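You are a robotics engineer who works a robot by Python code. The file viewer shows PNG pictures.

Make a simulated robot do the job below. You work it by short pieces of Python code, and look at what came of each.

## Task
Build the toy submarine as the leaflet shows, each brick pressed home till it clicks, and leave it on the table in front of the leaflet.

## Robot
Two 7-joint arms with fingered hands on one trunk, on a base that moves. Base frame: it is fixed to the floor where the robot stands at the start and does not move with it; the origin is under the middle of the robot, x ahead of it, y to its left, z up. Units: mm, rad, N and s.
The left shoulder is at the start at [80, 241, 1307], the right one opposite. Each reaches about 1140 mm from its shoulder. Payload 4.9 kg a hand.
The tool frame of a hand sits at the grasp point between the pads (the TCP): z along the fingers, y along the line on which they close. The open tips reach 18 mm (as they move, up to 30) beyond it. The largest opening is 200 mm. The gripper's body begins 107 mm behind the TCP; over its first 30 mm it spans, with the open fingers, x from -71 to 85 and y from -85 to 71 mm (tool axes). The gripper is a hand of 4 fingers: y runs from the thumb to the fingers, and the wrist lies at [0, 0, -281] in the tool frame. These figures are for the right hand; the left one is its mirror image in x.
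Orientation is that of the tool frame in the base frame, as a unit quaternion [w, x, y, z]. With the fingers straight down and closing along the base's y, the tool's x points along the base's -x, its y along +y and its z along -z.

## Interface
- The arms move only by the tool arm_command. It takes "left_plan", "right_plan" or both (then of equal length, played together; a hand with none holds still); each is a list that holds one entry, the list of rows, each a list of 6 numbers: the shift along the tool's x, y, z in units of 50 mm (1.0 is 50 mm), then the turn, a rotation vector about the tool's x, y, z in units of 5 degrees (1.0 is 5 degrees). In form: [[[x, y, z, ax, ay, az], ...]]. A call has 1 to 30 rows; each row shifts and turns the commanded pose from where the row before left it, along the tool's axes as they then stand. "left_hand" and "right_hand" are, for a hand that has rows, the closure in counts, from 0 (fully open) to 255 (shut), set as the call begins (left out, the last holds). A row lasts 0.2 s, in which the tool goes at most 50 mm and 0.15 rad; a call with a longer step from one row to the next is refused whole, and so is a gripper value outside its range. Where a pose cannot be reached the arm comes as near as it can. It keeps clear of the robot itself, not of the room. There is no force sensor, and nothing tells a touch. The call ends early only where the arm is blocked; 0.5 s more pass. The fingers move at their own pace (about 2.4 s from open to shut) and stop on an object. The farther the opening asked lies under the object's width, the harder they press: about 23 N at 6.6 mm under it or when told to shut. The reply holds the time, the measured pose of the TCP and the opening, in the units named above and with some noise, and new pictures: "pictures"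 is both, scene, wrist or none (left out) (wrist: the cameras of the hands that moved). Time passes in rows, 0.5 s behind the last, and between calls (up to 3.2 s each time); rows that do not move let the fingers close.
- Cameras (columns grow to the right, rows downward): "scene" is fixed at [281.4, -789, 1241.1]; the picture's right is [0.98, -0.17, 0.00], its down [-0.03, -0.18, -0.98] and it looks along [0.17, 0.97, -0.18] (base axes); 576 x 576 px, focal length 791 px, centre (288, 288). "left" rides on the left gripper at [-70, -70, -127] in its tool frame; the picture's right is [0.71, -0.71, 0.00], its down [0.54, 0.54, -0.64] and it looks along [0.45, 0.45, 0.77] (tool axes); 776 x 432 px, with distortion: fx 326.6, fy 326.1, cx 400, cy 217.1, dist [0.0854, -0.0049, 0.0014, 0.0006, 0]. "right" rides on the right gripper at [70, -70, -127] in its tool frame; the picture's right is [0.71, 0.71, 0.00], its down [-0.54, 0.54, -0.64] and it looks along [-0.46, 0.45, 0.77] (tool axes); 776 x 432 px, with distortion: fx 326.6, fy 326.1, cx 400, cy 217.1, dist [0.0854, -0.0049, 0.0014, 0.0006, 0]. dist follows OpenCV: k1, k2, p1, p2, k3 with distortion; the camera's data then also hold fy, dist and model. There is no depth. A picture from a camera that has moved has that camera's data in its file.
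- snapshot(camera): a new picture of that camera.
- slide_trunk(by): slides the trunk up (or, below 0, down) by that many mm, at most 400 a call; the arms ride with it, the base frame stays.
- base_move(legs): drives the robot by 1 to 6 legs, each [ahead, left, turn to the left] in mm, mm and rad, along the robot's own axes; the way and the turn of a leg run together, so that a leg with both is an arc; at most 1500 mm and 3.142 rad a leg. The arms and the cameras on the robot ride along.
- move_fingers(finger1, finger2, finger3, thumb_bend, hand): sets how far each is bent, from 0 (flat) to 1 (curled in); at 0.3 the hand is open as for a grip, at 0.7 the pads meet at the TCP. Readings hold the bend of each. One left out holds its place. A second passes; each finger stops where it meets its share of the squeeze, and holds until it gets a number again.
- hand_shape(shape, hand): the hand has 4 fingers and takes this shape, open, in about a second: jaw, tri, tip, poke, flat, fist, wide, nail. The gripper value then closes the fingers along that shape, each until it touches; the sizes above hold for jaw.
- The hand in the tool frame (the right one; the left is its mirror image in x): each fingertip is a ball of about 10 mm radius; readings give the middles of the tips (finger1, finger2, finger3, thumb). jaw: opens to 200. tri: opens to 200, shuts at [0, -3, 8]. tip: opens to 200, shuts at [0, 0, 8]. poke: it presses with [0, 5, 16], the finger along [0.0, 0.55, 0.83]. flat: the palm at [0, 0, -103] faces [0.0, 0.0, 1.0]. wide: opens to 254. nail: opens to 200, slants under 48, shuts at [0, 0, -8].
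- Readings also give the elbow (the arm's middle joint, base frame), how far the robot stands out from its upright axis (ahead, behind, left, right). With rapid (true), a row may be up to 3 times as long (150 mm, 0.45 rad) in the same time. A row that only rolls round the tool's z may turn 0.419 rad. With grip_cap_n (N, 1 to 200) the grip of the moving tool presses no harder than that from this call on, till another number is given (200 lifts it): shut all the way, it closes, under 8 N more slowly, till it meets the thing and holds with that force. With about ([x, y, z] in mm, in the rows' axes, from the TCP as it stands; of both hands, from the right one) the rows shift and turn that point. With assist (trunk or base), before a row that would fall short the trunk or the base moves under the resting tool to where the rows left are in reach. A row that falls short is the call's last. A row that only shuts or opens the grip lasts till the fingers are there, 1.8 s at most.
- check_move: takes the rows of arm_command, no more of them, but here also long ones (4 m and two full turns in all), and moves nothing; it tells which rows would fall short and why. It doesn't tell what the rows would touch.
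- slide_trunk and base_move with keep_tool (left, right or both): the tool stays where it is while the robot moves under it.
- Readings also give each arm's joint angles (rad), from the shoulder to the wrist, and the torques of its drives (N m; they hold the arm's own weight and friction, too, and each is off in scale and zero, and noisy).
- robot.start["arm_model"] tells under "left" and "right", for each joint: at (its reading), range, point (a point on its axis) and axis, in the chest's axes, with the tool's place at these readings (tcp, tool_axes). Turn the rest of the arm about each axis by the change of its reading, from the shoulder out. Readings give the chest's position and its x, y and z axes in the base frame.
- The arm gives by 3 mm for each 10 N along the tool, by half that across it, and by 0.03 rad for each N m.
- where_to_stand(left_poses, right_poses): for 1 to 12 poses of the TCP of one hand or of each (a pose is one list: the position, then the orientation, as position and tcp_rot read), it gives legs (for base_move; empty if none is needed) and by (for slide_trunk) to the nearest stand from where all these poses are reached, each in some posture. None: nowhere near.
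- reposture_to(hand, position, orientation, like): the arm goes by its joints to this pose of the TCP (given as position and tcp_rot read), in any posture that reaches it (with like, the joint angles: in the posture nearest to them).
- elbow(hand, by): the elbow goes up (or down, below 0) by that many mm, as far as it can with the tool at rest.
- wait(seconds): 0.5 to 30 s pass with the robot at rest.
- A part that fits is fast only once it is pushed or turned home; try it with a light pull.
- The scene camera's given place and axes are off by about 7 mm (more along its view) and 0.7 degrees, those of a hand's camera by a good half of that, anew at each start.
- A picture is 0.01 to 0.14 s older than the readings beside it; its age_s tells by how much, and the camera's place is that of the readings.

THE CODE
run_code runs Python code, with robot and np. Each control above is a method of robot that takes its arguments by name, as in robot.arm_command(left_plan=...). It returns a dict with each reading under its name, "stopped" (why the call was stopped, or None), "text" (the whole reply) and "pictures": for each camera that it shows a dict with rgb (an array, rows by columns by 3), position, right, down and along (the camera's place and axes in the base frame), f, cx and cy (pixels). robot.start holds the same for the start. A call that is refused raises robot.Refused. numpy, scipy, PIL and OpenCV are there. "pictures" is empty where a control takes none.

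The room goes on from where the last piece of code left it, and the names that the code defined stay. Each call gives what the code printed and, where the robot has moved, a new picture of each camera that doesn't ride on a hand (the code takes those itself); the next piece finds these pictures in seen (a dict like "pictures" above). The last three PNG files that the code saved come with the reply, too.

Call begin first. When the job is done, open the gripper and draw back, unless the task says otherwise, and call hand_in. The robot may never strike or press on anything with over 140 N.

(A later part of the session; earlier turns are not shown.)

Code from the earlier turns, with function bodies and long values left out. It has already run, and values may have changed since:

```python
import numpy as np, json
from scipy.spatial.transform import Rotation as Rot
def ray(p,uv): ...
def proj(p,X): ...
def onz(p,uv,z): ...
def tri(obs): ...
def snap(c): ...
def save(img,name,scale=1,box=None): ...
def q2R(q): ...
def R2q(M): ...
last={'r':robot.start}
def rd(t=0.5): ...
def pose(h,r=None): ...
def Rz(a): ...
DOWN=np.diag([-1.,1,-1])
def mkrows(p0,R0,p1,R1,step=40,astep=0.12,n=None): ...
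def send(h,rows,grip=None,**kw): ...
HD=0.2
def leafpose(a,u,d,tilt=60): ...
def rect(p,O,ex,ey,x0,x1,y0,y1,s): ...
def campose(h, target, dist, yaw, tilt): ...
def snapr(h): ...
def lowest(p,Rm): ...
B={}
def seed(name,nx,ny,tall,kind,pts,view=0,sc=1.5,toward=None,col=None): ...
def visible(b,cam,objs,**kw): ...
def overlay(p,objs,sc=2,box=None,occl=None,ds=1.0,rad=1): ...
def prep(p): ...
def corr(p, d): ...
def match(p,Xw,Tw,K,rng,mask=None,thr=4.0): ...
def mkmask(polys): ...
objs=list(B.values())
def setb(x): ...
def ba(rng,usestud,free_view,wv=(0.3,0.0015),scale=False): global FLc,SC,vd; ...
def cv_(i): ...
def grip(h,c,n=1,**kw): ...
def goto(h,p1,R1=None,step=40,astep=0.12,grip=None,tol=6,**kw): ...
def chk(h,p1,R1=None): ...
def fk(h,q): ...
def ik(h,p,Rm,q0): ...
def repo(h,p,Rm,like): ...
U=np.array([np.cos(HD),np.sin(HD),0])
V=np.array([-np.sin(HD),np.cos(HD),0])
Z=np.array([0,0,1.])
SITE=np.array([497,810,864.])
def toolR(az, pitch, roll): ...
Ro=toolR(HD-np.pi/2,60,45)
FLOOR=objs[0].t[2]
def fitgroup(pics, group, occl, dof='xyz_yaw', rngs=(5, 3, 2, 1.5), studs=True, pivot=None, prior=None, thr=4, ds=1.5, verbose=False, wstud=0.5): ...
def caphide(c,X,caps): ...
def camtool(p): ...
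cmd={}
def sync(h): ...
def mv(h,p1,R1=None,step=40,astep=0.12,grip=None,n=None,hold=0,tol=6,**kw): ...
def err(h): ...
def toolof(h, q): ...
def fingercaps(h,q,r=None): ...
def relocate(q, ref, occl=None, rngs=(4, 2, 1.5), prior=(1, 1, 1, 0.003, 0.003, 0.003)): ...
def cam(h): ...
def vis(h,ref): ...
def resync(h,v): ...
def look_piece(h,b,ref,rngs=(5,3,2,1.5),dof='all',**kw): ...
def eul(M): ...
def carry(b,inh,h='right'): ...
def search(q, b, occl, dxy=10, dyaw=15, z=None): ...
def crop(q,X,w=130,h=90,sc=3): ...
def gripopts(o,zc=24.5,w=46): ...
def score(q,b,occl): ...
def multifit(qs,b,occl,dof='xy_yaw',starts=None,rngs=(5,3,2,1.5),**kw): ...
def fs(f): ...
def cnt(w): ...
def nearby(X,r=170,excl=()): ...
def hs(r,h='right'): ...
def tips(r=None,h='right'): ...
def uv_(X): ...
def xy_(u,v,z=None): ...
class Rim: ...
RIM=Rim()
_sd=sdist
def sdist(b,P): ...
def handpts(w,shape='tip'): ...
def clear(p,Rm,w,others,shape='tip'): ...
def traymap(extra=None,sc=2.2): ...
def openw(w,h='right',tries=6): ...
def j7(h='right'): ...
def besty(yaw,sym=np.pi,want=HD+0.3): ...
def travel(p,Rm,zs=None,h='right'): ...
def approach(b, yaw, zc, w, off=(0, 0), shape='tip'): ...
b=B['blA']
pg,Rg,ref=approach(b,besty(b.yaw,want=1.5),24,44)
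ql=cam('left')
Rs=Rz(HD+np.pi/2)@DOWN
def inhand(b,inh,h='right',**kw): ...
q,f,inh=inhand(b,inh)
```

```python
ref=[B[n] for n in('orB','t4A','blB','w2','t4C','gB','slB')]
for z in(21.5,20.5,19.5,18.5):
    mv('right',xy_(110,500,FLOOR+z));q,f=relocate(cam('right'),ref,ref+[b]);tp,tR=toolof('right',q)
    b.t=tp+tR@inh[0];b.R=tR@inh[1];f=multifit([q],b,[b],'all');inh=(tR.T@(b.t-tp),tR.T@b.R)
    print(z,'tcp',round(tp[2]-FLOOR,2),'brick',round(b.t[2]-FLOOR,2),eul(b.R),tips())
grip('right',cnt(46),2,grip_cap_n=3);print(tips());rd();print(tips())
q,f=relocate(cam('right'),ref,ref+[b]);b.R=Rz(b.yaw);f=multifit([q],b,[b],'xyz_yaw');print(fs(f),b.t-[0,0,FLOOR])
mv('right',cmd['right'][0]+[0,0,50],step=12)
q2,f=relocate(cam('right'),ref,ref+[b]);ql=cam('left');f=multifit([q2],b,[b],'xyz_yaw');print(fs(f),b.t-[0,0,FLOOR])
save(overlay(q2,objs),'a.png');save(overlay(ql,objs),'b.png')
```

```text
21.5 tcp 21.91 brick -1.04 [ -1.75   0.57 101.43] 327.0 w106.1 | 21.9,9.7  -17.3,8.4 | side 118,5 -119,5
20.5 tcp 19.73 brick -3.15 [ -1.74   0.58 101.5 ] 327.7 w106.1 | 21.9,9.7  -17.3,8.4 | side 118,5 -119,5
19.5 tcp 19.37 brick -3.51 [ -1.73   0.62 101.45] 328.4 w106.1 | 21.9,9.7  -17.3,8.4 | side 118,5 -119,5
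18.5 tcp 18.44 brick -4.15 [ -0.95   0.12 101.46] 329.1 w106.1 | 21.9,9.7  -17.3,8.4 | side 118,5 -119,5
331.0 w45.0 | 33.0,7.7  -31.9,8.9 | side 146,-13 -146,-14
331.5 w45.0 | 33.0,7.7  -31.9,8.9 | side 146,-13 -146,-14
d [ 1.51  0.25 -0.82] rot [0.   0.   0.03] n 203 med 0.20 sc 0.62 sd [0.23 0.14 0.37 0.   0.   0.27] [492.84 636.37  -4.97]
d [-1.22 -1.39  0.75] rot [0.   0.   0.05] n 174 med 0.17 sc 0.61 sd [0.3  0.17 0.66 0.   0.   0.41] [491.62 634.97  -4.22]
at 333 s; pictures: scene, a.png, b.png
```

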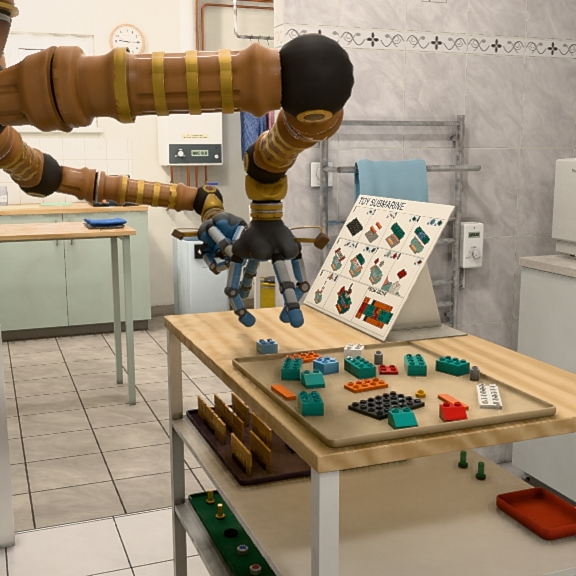

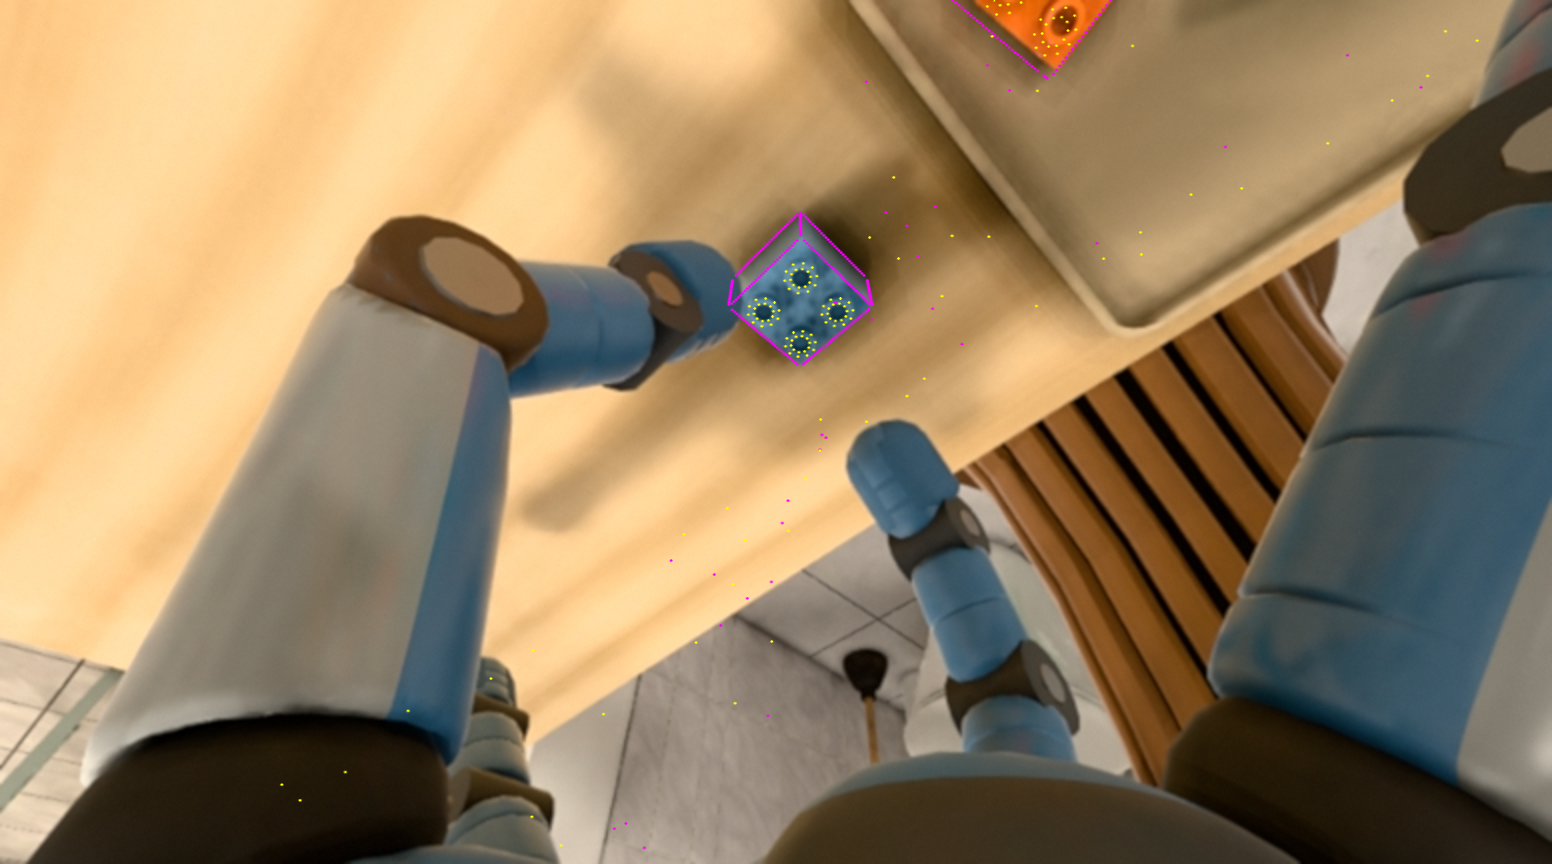

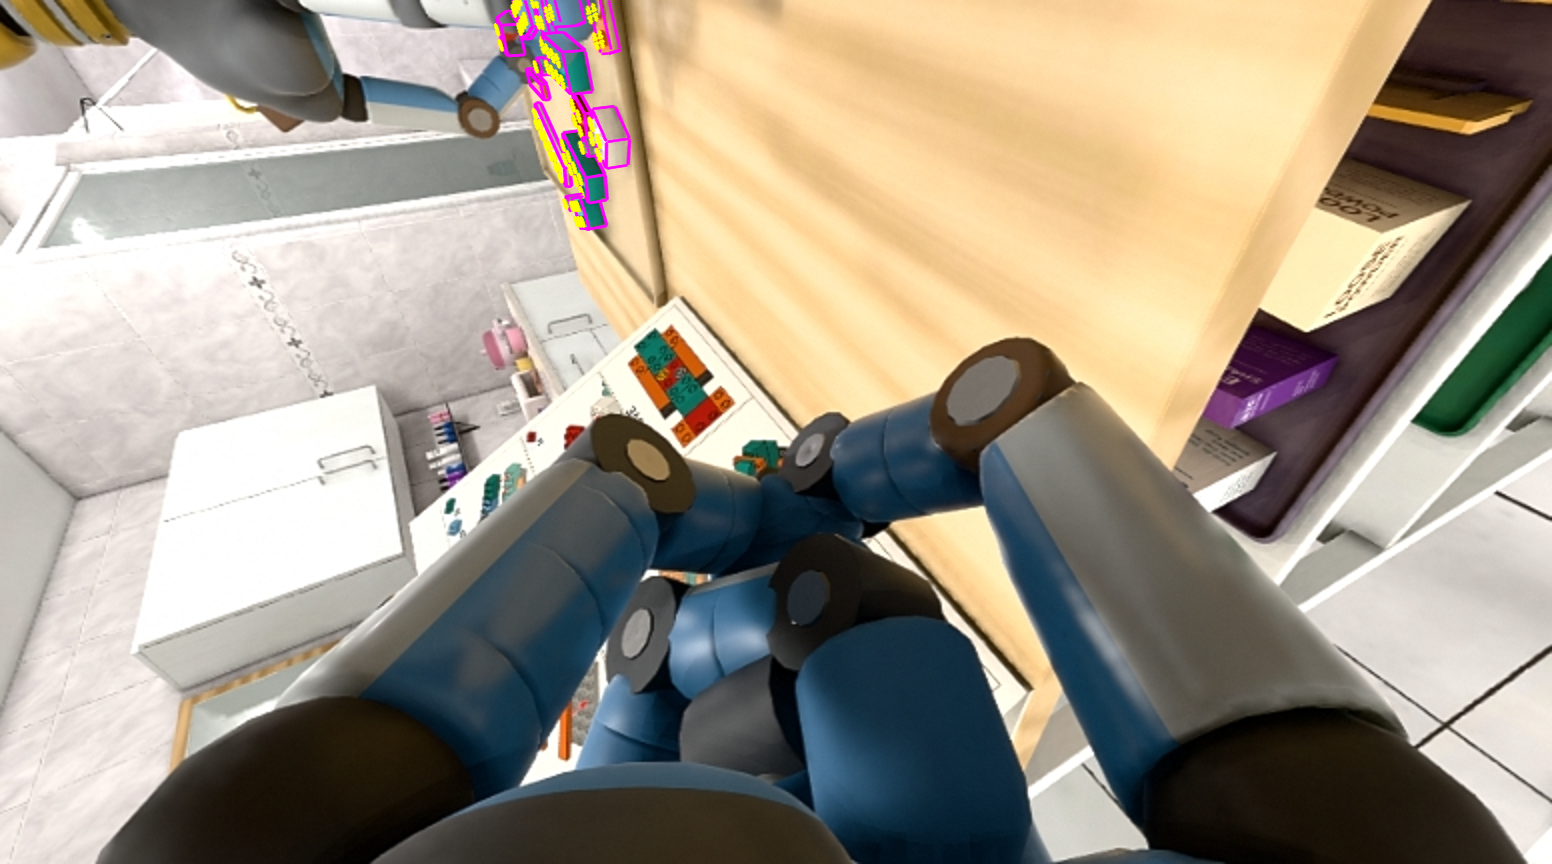

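```python
TABLE=FLOOR-4.0
b.t[2]=TABLE;b.R=Rz(b.yaw);multifit([q2],b,[b],'xy_yaw')
_proj=proj
def proj(p,X):
    X=np.array(X,float).reshape(-1,3);d=X-p['position'];z=d@p['along'];bad=(z<10)|(((d@p['right'])**2+(d@p['down'])**2)>3.2*z*z)
    uv=_proj(p,X);uv[bad]=-4000;return uv
def hover_fit(b,ref,wide=True):
    q=cam('right')
    if len(ref)>=2: q,f0=relocate(q,ref,objs)
    return q
b=B['t3A']
travel(b.t+[0,0,65],Rz(besty(b.yaw,want=1.5))@DOWN)
q=hover_fit(b,nearby(b.t,200,[b]));print(search(q,b,objs,8,10))
pg,Rg,ref=approach(b,besty(b.yaw,want=1.5),24,44)
mv('right',pg+[0,0,20],Rg);print(tips());mv('right',pg,step=7);print(tips())
q,f,inh=look_piece('right',b,ref,dof='xy_yaw');print(fs(f),inh[0],eul(inh[1]))
grip('right',255,1,grip_cap_n=3);print(tips())
for i in range(3): rd();print(tips())
q,f,inh=inhand(b,inh);print(inh[0],eul(inh[1]),round(f['score'],2))
mv('right',pg+[0,0,30],step=8);print(tips())
q,f,inh=inhand(b,inh);print(inh[0],eul(inh[1]),round(f['score'],2));save(overlay(q,[b]),'a.png')
```

```text
(np.float64(98.30799308671233), np.float64(0.0), np.float64(2.0), np.float64(-5.0))
approach t3A d [0.29 0.01 0.  ] rot [0.   0.   0.99] n 231 med 0.19 sc 0.53 sd [0.07 0.07 0.   0.   0.   0.26] arm [ 0.98  1.34  1.76 -0.07 -0.4   0.54]
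clear [(-3.0, 'rim'), (-7.2, 'slB')]
340.9 w43.2 | 32.1,9.0  -31.7,8.6 | side 146,-13 -146,-14
342.0 w44.9 | 32.1,9.0  -31.7,8.6 | side 146,-13 -146,-14
d [-0.25  0.08  0.  ] rot [ 0.    0.   -0.06] n 260 med 0.23 sc 0.00 sd [0.06 0.06 0.   0.   0.   0.19] [ 1.33 -3.33 25.21] [179.33  -0.01 179.46]
343.3 w16.2 | 23.6,9.2  -17.8,9.3 | side 146,-13 -146,-14
343.8 w16.6 | 23.3,8.4  -17.8,9.3 | side 136,-5 -138,-6
344.3 w16.3 | 23.3,8.4  -17.8,9.3 | side 132,-2 -132,-3
345.0 w16.1 | 23.3,8.4  -15.7,8.6 | side 131,-1 -132,-3
[-0.23 -5.21 21.83] [ 180.     -1.03 -178.99] 0.23
346.3 w16.1 | 23.9,8.6  -16.5,9.1 | side 131,-1 -132,-3
[-0.2  -3.95 21.42] [-179.36   -1.51 -179.89] 0.28
at 346 s; pictures: scene, a.png
```

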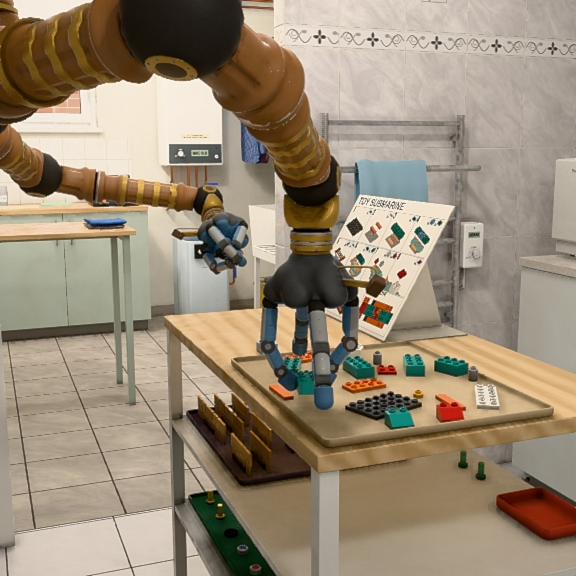

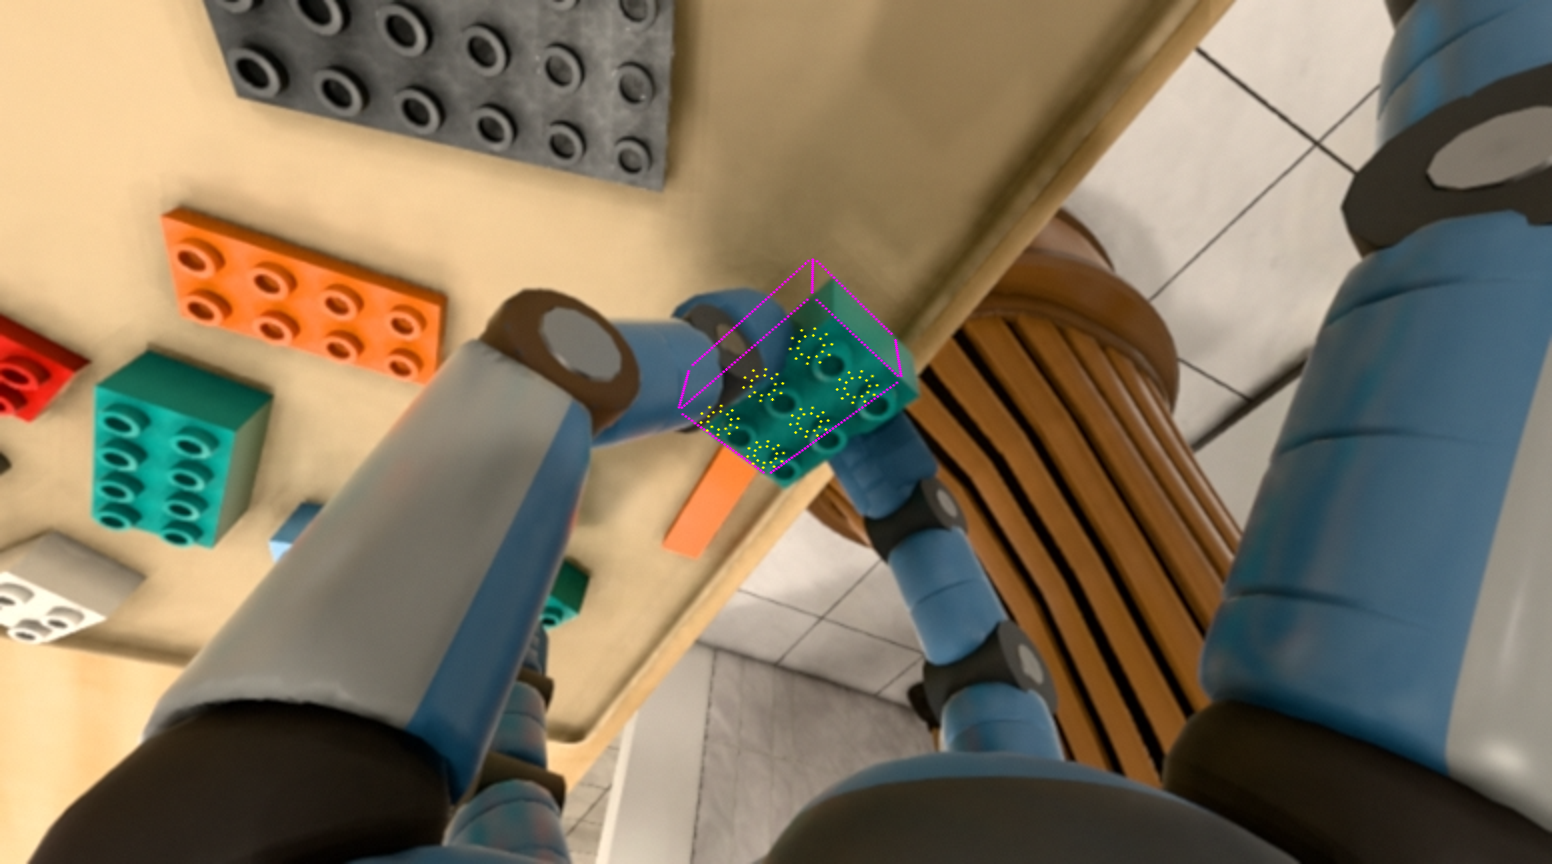

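```python
def inhand(b,inh,h='right',starts=None,**kw):
    q=cam(h);tp,tR=toolof(h,q);b.t=tp+tR@inh[0];b.R=tR@inh[1]
    st=[tR@np.array(s,float) for s in (starts or [(0,0,0),(0,2,0),(0,-2,0),(0,4,0),(0,-4,0),(2,0,0),(-2,0,0)])]
    f=multifit([q],b,[b],'all',starts=st,prior=(5,5,3,0.06,0.1,0.06),**kw);return q,f,(tR.T@(b.t-tp),tR.T@b.R)
q,f,inh=inhand(b,(np.array([0,2,24.]),DOWN));print(inh[0],eul(inh[1]),round(f['score'],2))
travel(xy_(210,500,TABLE+inh[0][2]+3),Rz(HD+np.pi/2)@DOWN)
for w in(16,20,24,27,30,33):
    grip('right',cnt(w),2,grip_cap_n=200);t1=tips();rd();q,f,inh=inhand(b,inh);print(w,t1,'\n  ',tips(),inh[0],eul(inh[1]),round(f['score'],2))
save(overlay(q,[b],4,(300,100,500,280)),'a.png')
```

```text
[-0.15  3.26 21.19] [-179.14   -1.72 -179.81] 0.55
16 353.2 w16.5 | 23.4,10.0  -18.0,8.9 | side 124,2 -124,2 
   353.7 w17.8 | 22.6,9.3  -14.2,8.6 | side 127,1 -126,1 [-0.13  2.51 20.65] [ 178.03   -1.14 -179.62] 0.39
20 354.6 w22.2 | 22.2,8.4  -18.6,7.8 | side 143,-10 -143,-10 
   355.1 w22.3 | 20.5,8.3  -18.2,8.1 | side 129,0 -129,1 [ 0.04  0.41 19.4 ] [ 179.77   -1.83 -179.76] 0.44
24 356.1 w23.7 | 22.5,7.8  -20.0,7.1 | side 129,0 -127,0 
   356.6 w25.1 | 22.5,7.8  -20.0,7.1 | side 129,0 -127,0 [ 0.16  0.27 19.54] [ 179.25   -2.1  -179.77] 0.43
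27 357.5 w27.4 | 23.1,7.3  -21.1,6.6 | side 129,0 -127,0 
   358.0 w27.2 | 23.1,7.3  -20.3,6.5 | side 129,0 -127,0 [ 0.13  0.16 19.1 ] [ 179.76   -2.14 -179.81] 0.45
30 358.9 w31.2 | 23.8,7.4  -23.4,8.4 | side 140,-7 -141,-8 
   359.4 w30.4 | 24.3,8.3  -23.4,8.4 | side 146,-13 -143,-10 [-0.23 -0.44 21.47] [ 179.27   -0.14 -179.85] 0.49
33 360.3 w31.0 | 26.3,7.8  -26.9,8.2 | side 146,-13 -146,-13 
   360.8 w31.0 | 26.3,7.8  -26.9,8.2 | side 146,-13 -144,-12 [-0.33 -0.3  21.6 ] [ 179.56   -0.   -179.88] 0.5
at 361 s; pictures: scene, a.png
```

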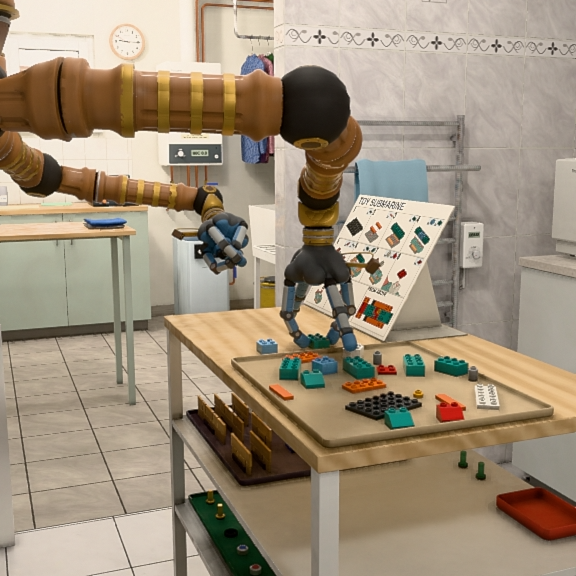

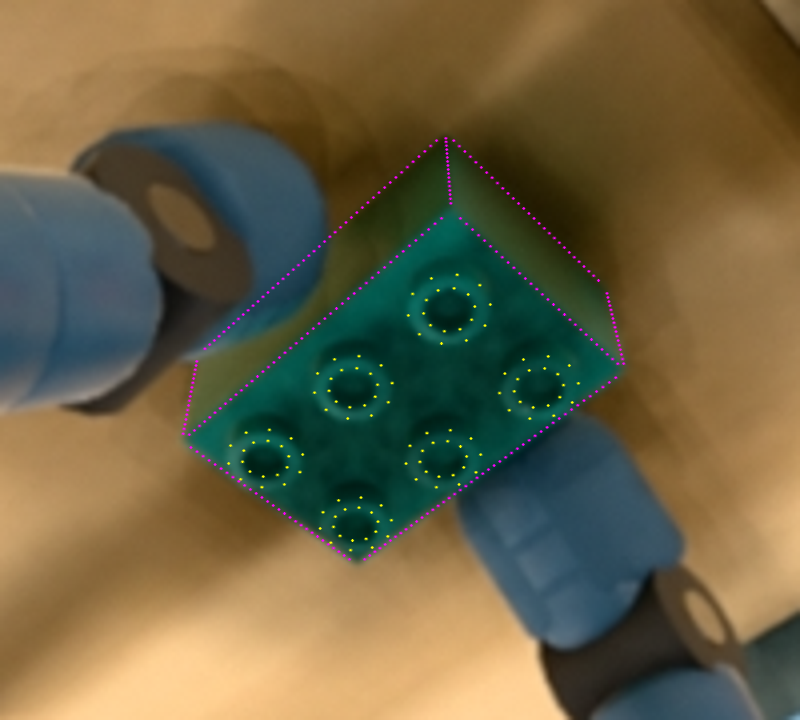

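```python
openw(44);mv('right',cmd['right'][0]+[0,0,60],step=15)
b.t[2]=TABLE;b.R=Rz(b.yaw);q=cam('right');multifit([q],b,[b],'xy_yaw');print(b.t)
intray=lambda:[o for o in objs if abs(o.t[2]-FLOOR)<1.5 and uv_(o.t)[1]<445]
def survey(poses=(([620,380,866],300,HD+0.3,10),([640,290,866],290,HD+1.4,5),([600,430,866],290,HD+1.3,10))):
    qs=[]
    for tg,d,yaw,tl in poses:
        p,Rm=campose('right',tg,d,yaw,tl);travel(p,Rm,zs=max(p[2],cmd['right'][0][2]))
        if not qs: grip('right',0,2);rd()
        qs.append(cam('right'))
    return qs
qs=survey()
g=intray();piv=xy_(198,224)
f=fitgroup(qs,g,objs,'xy_yaw',rngs=(9,7,5,3,2),studs=False,pivot=piv,ds=3);print(fs(f))
TRAYD=f['d'].copy();TRAYA=np.radians(f['rot'][2])
def refit_all(qs,g,rounds=2):
    for it in range(rounds):
        qs=[relocate(q,g,objs)[0] for q in qs]
        for o in g:
            f=multifit(qs,o,objs,'xy_yaw' if o.kind!='round' else 'xy',starts=None if it==0 else [(0,0,0)])
            if np.linalg.norm(f['d'])>0.5 or f['score']<0.35: print(it,o.name,fs(f))
    return qs
qs=refit_all(qs,g)
save(overlay(qs[0],objs),'a.png');save(overlay(qs[1],objs),'b.png')
```

```text
[593.13 654.99 862.47]
d [-3.04 -0.8   0.  ] rot [ 0.    0.   -0.47] n 2765 med 0.49 sc 0.00 sd [0.03 0.04 0.   0.   0.   0.02]
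0 slA d [-0.21  0.17  0.  ] rot [ 0.    0.   -0.96] n 149 med 0.28 sc 0.20 sd [0.13 0.1  0.   0.   0.   0.51]
0 slR d [-0.3  0.2  0. ] rot [ 0.   0.  -0.9] n 188 med 0.24 sc 0.30 sd [0.08 0.08 0.   0.   0.   0.4 ]
0 slB d [ 2.24 -0.81  0.  ] rot [ 0.    0.   -0.13] n 457 med 0.41 sc 0.49 sd [0.09 0.1  0.   0.   0.   0.43]
0 w6 d [0.06 0.19 0.  ] rot [0.   0.   0.05] n 265 med 0.20 sc 0.21 sd [0.07 0.11 0.   0.   0.   0.13]
0 t4A d [-0.52 -4.15  0.  ] rot [ 0.    0.   -0.53] n 939 med 0.41 sc 0.57 sd [0.07 0.08 0.   0.   0.   0.2 ]
numpy/_core/fromnumeric.py:3860: RuntimeWarning: Mean of empty slice.
  return _methods._mean(a, axis=axis, dtype=dtype,
numpy/_core/_methods.py:144: RuntimeWarning: invalid value encountered in scalar divide
  ret = ret.dtype.type(ret / rcount)
0 gA d [0. 0. 0.] rot [0. 0. 0.] n 0 med nan sc 0.00 sd [31.62 31.62  0.    0.    0.    0.  ]
0 gB d [-0.01  0.04  0.  ] rot [0. 0. 0.] n 148 med 0.39 sc 0.35 sd [0.12 0.21 0.   0.   0.   0.  ]
0 t3B d [0.33 0.05 0.  ] rot [ 0.    0.   -0.09] n 155 med 0.27 sc 0.22 sd [0.16 0.18 0.   0.   0.   0.65]
0 w2 d [0.78 2.75 0.  ] rot [ 0.    0.   -2.06] n 396 med 0.43 sc 0.30 sd [0.11 0.14 0.   0.   0.   0.55]
1 slA d [-0.03  0.03  0.  ] rot [ 0.    0.   -0.01] n 149 med 0.28 sc 0.20 sd [0.13 0.1  0.   0.   0.   0.51]
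1 slR d [-0.04 -0.01  0.  ] rot [ 0.    0.   -0.03] n 189 med 0.24 sc 0.30 sd [0.08 0.08 0.   0.   0.   0.4 ]
1 w6 d [0.01 0.08 0.  ] rot [0. 0. 0.] n 265 med 0.22 sc 0.21 sd [0.07 0.11 0.   0.   0.   0.13]
1 gA d [0. 0. 0.] rot [0. 0. 0.] n 0 med nan sc 0.00 sd [31.62 31.62  0.    0.    0.    0.  ]
1 gB d [0.   0.05 0.  ] rot [0. 0. 0.] n 148 med 0.39 sc 0.35 sd [0.12 0.21 0.   0.   0.   0.  ]
1 t3B d [0.06 0.07 0.  ] rot [ 0.  0. -0.] n 155 med 0.26 sc 0.22 sd [0.16 0.18 0.   0.   0.   0.65]
1 w2 d [-0.04  0.04  0.  ] rot [0.   0.   0.09] n 397 med 0.44 sc 0.30 sd [0.11 0.14 0.   0.   0.   0.55]
at 378 s; pictures: scene, a.png, b.png
```

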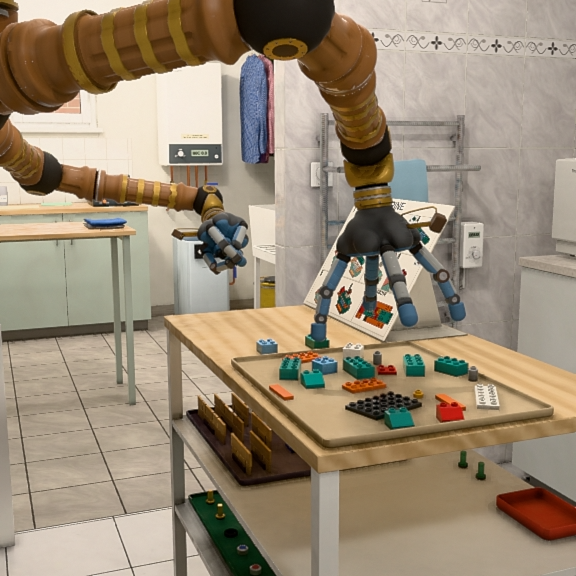

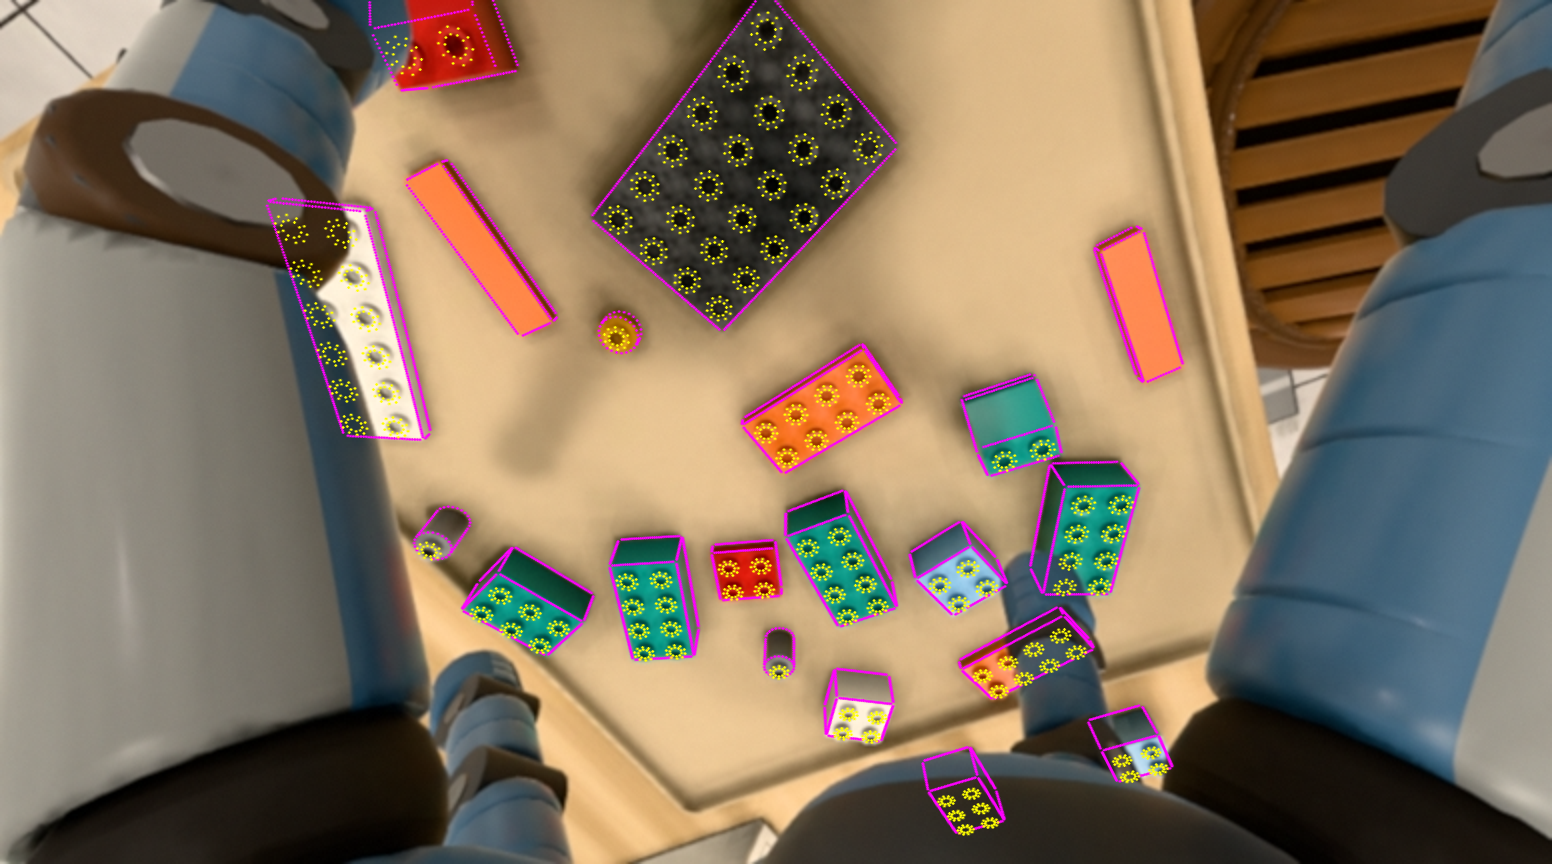

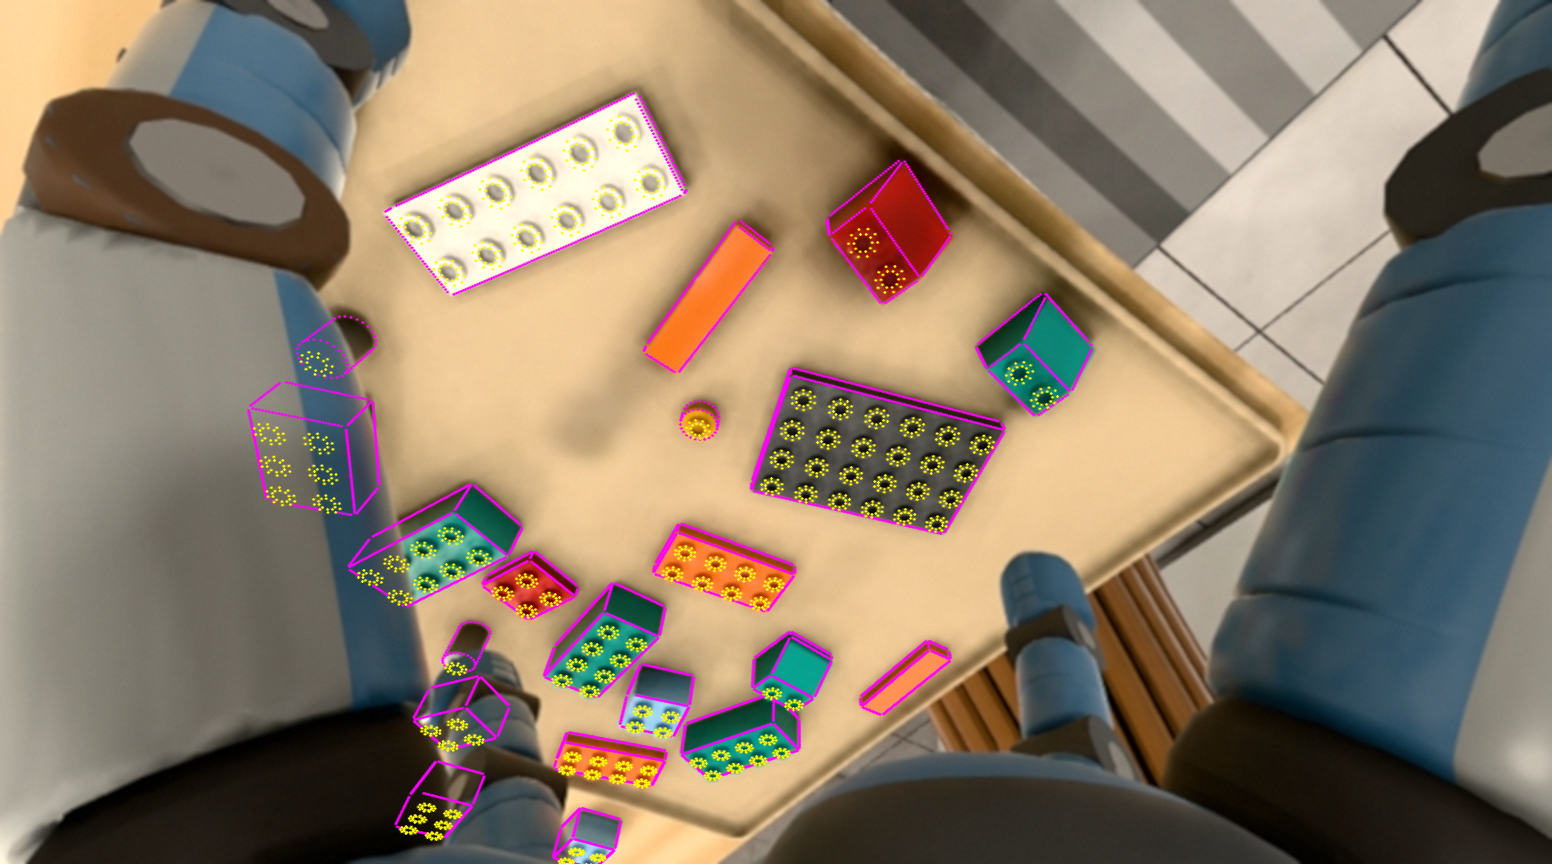

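```python
def sdist(b,P):
    if b is RIM:
        pv=xy_(198,224);P2=(P-pv-TRAYD)@Rz(TRAYA)+pv
        w=uv_(P2);du=np.maximum(19-w[:,0],w[:,0]-377);dv=np.maximum(9-w[:,1],w[:,1]-439)
        d=np.where((du>0)&(dv>0),np.hypot(du,dv),np.abs(np.maximum(du,dv)))
        return np.hypot(np.maximum(d-2,0),np.maximum(P[:,2]-FLOOR-9,0))
    return _sd(b,P)
def handpts(w,shape='tip'):
    pin=[];side=[]
    for s in(1,-1):
        y=w/2+10
        if shape=='tip': pin+=[[0,s*y,8,11],[0,s*(y+9),-2,12],[0,s*(y+17),-14,10],[0,s*(y+30),-35,11]]
        else: pin+=[[0,s*y,-9,11],[0,s*(y+10),-12,12],[0,s*(y+24),-16,10],[0,s*(y+35),-32,10]]
        side+=[[s*145,0,-12,12],[s*136,0,-5,12],[s*127,0,0,12],[s*120,0,-25,13]]
    return np.array(pin),np.array(side)
o=B['tiB'];oth=[x for x in objs if x is not o]
for sh in(-12,-8,-4,0,4,8): print('tiB',sh,clear(o.t+o.R@[sh,0,2],Rz(o.yaw)@DOWN,26,oth,'nail'))
for n in('tiA','tiB'):
    o=B[n];oth=[x for x in objs if x is not o];res=[]
    u0,v0=uv_(o.t)
    for du in range(-60,61,6):
        for dv in range(-72,73,6):
            for da in range(-30,31,10):
                p=xy_(u0+du,v0+dv)+[0,0,2];Rm=Rz(o.yaw+np.radians(da))
                if not(45<u0+du<350): continue
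                c=clear(p,Rm@DOWN,26,oth,'nail')
                m=min(c[0][0],c[1][0])
                if m>5:
                    body=p+np.array([[x,0,0] for x in(-26,-13,0,13,26)])@Rm.T;mb=min(sdist(x,body).min() for x in oth+[RIM])-9
                    if mb>4: res.append((round(np.hypot(du,dv)+abs(da)*0.7),du,dv,da,c,round(mb)))
    res.sort(key=lambda r:r[0]);print(n,u0,v0);[print('  ',r) for r in res[:8]]
o=B['base']
for s in(1,-1): print('place',s,clear(o.t+o.R@[0,24*s,8.4],Rz(o.yaw)@DOWN,26,[x for x in objs if x is not o],'nail'))
save(traymap(),'a.png')
```

```text
tiB -12 [(-6.8, 'w6'), (7.6, 't4B')]
tiB -8 [(-5.4, 'w6'), (3.9, 't4B')]
tiB -4 [(-3.8, 'w6'), (0.2, 't4B')]
tiB 0 [(-2.0, 'w6'), (-3.6, 't4B')]
tiB 4 [(-2.0, 'base'), (-7.0, 't4B')]
tiB 8 [(-2.0, 'base'), (-8.8, 't4B')]
tiA 36.965154326384074 235.32060321327924
tiB 252.5301728526245 96.28969392864798
   (56, 0, -42, -20, [(5.5, 'slR'), (24.1, 'w6')], 4)
place 1 [(10.7, 'orA'), (-7.6, 'rim')]
place -1 [(9.3, 'slA'), (1.3, 'rim')]
at 378 s; pictures: a.png
```

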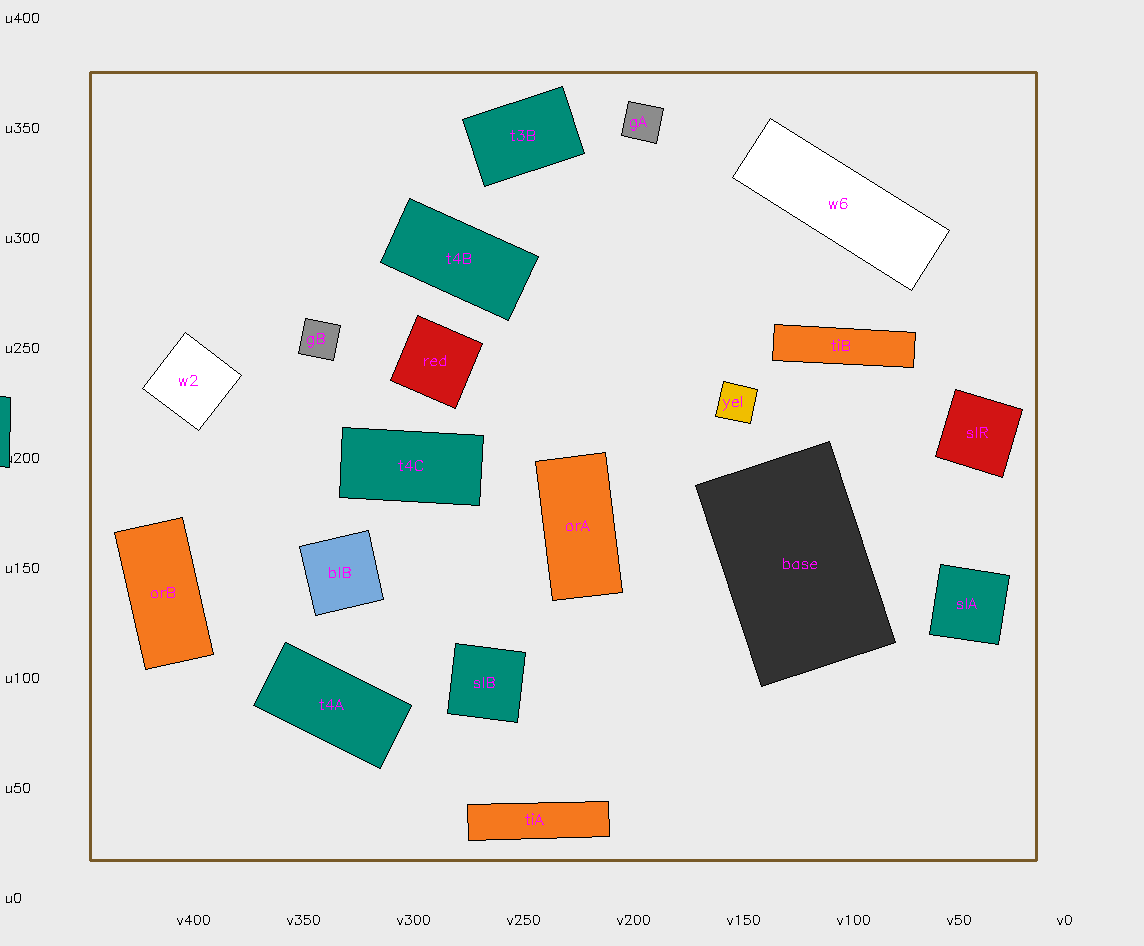

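```python
def handpts(w,shape='tip'):
    pin=[];side=[]
    for s in(1,-1):
        y=w/2+10
        if shape=='tip':
            pin+=[[0,s*y,8,11],[0,s*(y+9),-2,12],[0,s*(y+17),-14,10],[0,s*(y+30),-35,11]]
            side+=[[s*145,0,-12,12],[s*136,0,-5,12],[s*127,0,0,12],[s*120,0,-25,13]]
        else:
            pin+=[[0,s*y,-9,11],[0,s*(y+10),-12,12],[0,s*(y+24),-16,10],[0,s*(y+35),-32,10]]
            side+=[[s*145,0,-12,12],[s*136,0,-5,12],[s*127,0,0,12],[s*117,0,4,12],[s*120,0,-25,13]]
    return np.array(pin),np.array(side)
def bodyclear(o,t,Rm,oth):
    xs=np.arange(-o.nx*8,o.nx*8+.1,8);ys=np.arange(-o.ny*8,o.ny*8+.1,8)
    P=t+np.array([[x,y,2] for x in xs for y in ys])@Rm.T;return min(sdist(x,P).min() for x in oth+[RIM])
o=B['base'];u0,v0=uv_(o.t)
for gone in(['tiB'],['tiB','t4A','slB'],['tiB','t4A','slB','slA','slR']):
    oth=[x for x in objs if x is not o and x.name not in gone+['tiA']];res=[]
    for du in range(-70,61,10):
        for dv in range(-40,61,10):
            for da in range(-40,41,10):
                t=xy_(u0+du,v0+dv);Rm=Rz(o.yaw+np.radians(da));m=99
                for s in(1,-1):
                    c=clear(t+Rm@[0,24*s,9],Rm@DOWN,30,oth,'nail');m=min(m,c[0][0],c[1][0])
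                    if m<3:break
                if m>=3 and bodyclear(o,t,Rm,oth)>5: res.append((round(np.hypot(du,dv)+abs(da)*0.7),du,dv,da,m))
    res.sort();print(gone,res[:12])
```

```text
['tiB'] [(64, -40, 30, -20, 3.7), (68, -50, -20, -20, 5.1), (71, -50, 0, -30, 6.3), (72, -50, 30, -20, 3.4), (77, -60, -20, -20, 5.1), (81, -60, 0, -30, 3.9), (81, -60, 30, -20, 3.5), (87, -70, -20, -20, 3.9), (90, -70, 30, -20, 4.2), (104, -70, 30, -40, 6.4)]
['tiB', 't4A', 'slB'] [(64, -40, 30, -20, 3.7), (68, -50, -20, -20, 5.1), (71, -50, 0, -30, 6.3), (72, -50, 30, -20, 3.4), (77, -60, -20, -20, 5.1), (81, -60, 0, -30, 3.9), (81, -60, 30, -20, 3.5), (87, -70, -20, -20, 3.9), (90, -70, 30, -20, 4.2), (104, -70, 30, -40, 6.4)]
['tiB', 't4A', 'slB', 'slA', 'slR'] [(58, -50, 10, -10, 3.3), (59, -40, -20, -20, 3.7), (64, -40, -30, -20, 3.6), (64, -40, 30, -20, 3.7), (68, -50, -20, -20, 7.3), (71, -50, 0, -30, 7.5), (72, -50, -30, -20, 6.4), (72, -50, -10, -30, 7.4), (72, -50, 30, -20, 3.4), (73, -70, -20, 0, 7.9), (73, 20, -40, 40, 4.1), (75, -50, -20, -30, 7.3)]
at 378 s; pictures: none, as the robot has not moved
```

```python
def need(c,m=1.0):
    if min(c[0][0],c[1][0])<m: raise RuntimeError('no room '+str(c))
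def clear_static(p,Rm,w,others):
    pin,side=handpts(w,'tip');side=side[[0,3,4,7]];out=[]
    for H in(pin,side):
        P=p+H[:,:3]@Rm.T;m=min(((sdist(o,P)-H[:,3]).min(),o.name) for o in list(others)+[RIM]);out.append((round(float(m[0]),1),m[1]))
    return out
def locate(b,ref=None,wide=False,dof=None):
    ref=ref if ref is not None else nearby(b.t,220,[b])
    q=cam('right')
    if len(ref)>=2: q,f0=relocate(q,ref,objs)
    if wide: search(q,b,objs,8,10)
    f=multifit([q],b,objs,dof or('xy_yaw' if b.kind!='round' else 'xy'));tp,tR=toolof('right',q)
    v=np.concatenate([tp-cmd['right'][0],np.degrees(Rot.from_matrix(tR@cmd['right'][1].T).as_rotvec())])
    return q,f,v
def drag(b,t1,yaw1,w,zc,want=HD+0.3):
    ty=besty(b.yaw+np.pi/2,want=want);k=ty-b.yaw;oth=[o for o in objs if o is not b]
    travel(b.t+[0,0,zc+35],Rz(ty)@DOWN)
    if last['r']['right_shape']!='tip': last['r']=robot.hand_shape(shape='tip',hand='right')
    openw(w);q,f,v=locate(b);print(b.name,fs(f),'arm',v);resync('right',v)
    t0=b.t.copy();y0=b.yaw;dy=(yaw1-y0+np.pi)%(2*np.pi)-np.pi
    for s in np.linspace(0,1,9):
        t=t0+(t1-t0)*s;c=clear_static(t+[0,0,zc],Rz(y0+k+dy*s)@DOWN,w,oth);bc=bodyclear(b,t,Rz(y0+dy*s),oth)
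        if bc<1.5 or min(c[0][0],c[1][0])<0: raise RuntimeError('path %s %s %s'%(s,c,bc))
    mv('right',t0+[0,0,zc+8],Rz(y0+k)@DOWN,step=12);mv('right',t0+[0,0,zc],step=4);print(tips())
    mv('right',t1+[0,0,zc],Rz(y0+k+dy)@DOWN,step=4,astep=0.04);print(tips())
    mv('right',t1+[0,0,zc+35],step=10)
    b.t=t1.copy();b.R=Rz(y0+dy);q,f,v=locate(b,wide=True);print('after',fs(f),uv_(b.t),np.degrees(b.yaw));return q
b=B['base'];u0,v0=uv_(b.t)
q=drag(b,xy_(u0-50,v0-20),b.yaw-np.radians(20),44,24.0,want=1.5)
save(overlay(q,objs),'a.png')
```

```text
base d [-0.24  0.05  0.  ] rot [0.   0.   0.07] n 526 med 0.30 sc 0.48 sd [0.06 0.05 0.   0.   0.   0.09] arm [-0.81 -1.03 -3.93 -0.06  0.52 -0.41]
386.3 w43.4 | 32.6,7.7  -30.8,7.4 | side 145,-13 -146,-13
389.6 w43.8 | 31.6,8.2  -31.9,7.6 | side 145,-13 -146,-13
after d [-0.75 -0.11  0.  ] rot [ 0.    0.   -0.17] n 531 med 0.29 sc 0.45 sd [0.06 0.05 0.   0.   0.   0.1 ] [109.43 101.05] 17.45779887336512
at 391 s; pictures: scene, a.png
```

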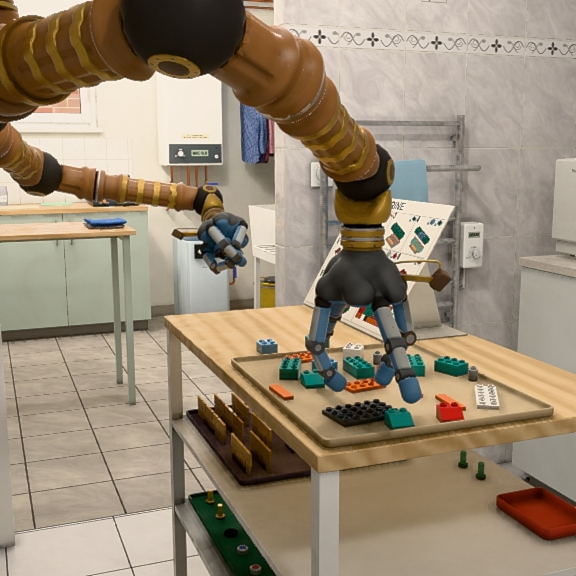

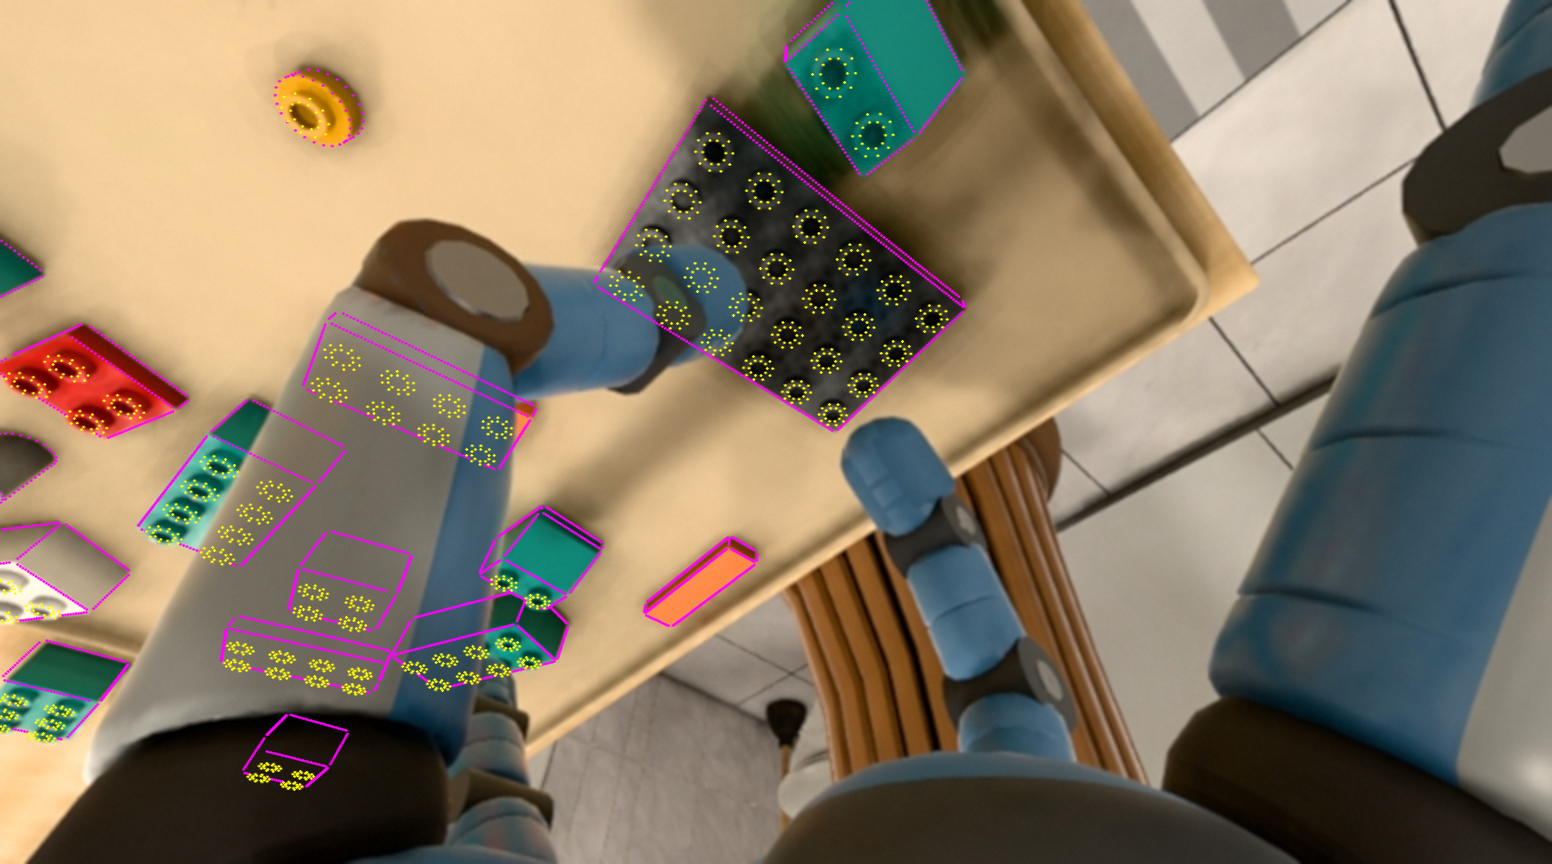

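```python
def placeclear(o,t=None,Rm=None,ex=()):
    t=o.t if t is None else t;Rm=o.R if Rm is None else Rm
    return [clear(t+Rm@[0,24*s,9],Rm@DOWN,30,[x for x in objs if x is not o and x.name not in ex],'nail') for s in(1,-1)]
print(placeclear(b,ex=['tiB']))
for uu,vv,yy in((92,100,10),(88,102,10),(95,104,8)): print(uu,vv,yy,placeclear(b,xy_(uu,vv),Rz(np.radians(yy)),['tiB']))
q=drag(b,xy_(88,101),np.radians(6),44,23.5,want=1.5)
print(placeclear(b,ex=['tiB']))
o=B['tiB'];oth=[x for x in objs if x is not o]
for uu in(225,230,235):
  for vv in(92,100): print(uu,vv,clear(xy_(uu,vv)+[0,0,2],Rz(o.yaw)@DOWN,28,oth,'nail'),bodyclear(o,xy_(uu,vv),o.R,oth))
save(traymap(),'a.png')
```

```text
[[(11.1, 'slA'), (-11.2, 'yel')], [(-8.2, 'slA'), (5.0, 'rim')]]
92 100 10 [[(25.2, 'slA'), (5.2, 'yel')], [(12.2, 'rim'), (7.1, 'slR')]]
88 102 10 [[(29.6, 'slA'), (3.3, 'yel')], [(13.6, 'rim'), (8.2, 'slR')]]
95 104 8 [[(25.6, 'slA'), (5.2, 'yel')], [(15.2, 'rim'), (7.6, 'slR')]]
base d [-0.16 -0.11  0.  ] rot [0. 0. 0.] n 513 med 0.30 sc 0.48 sd [0.06 0.05 0.   0.   0.   0.1 ] arm [ 0.77 -0.41  0.17  0.11 -0.22 -0.16]
397.3 w43.4 | 31.6,8.2  -30.7,8.3 | side 145,-13 -146,-13
399.0 w43.8 | 31.6,8.2  -32.2,8.2 | side 145,-13 -146,-13
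after d [-0.2  -0.36  0.  ] rot [ 0.    0.   -0.22] n 531 med 0.31 sc 0.45 sd [0.06 0.05 0.   0.   0.   0.09] [92.63 99.7 ] 11.778545153358259
[[(23.8, 'slA'), (1.4, 'yel')], [(12.0, 'rim'), (10.7, 'slR')]]
225 92 [(8.8, 'w6'), (15.5, 'orA')] 9.076583832997336
225 100 [(12.7, 'w6'), (11.1, 'red')] 5.234991687017775
230 92 [(5.1, 'w6'), (16.5, 'red')] 10.519059588881287
230 100 [(8.8, 'w6'), (9.2, 'red')] 5.187083886473593
235 92 [(1.7, 'w6'), (12.3, 't4B')] 11.96153534476532
235 100 [(5.1, 'w6'), (7.4, 'red')] 4.920474611971677
at 400 s; pictures: scene, a.png
```

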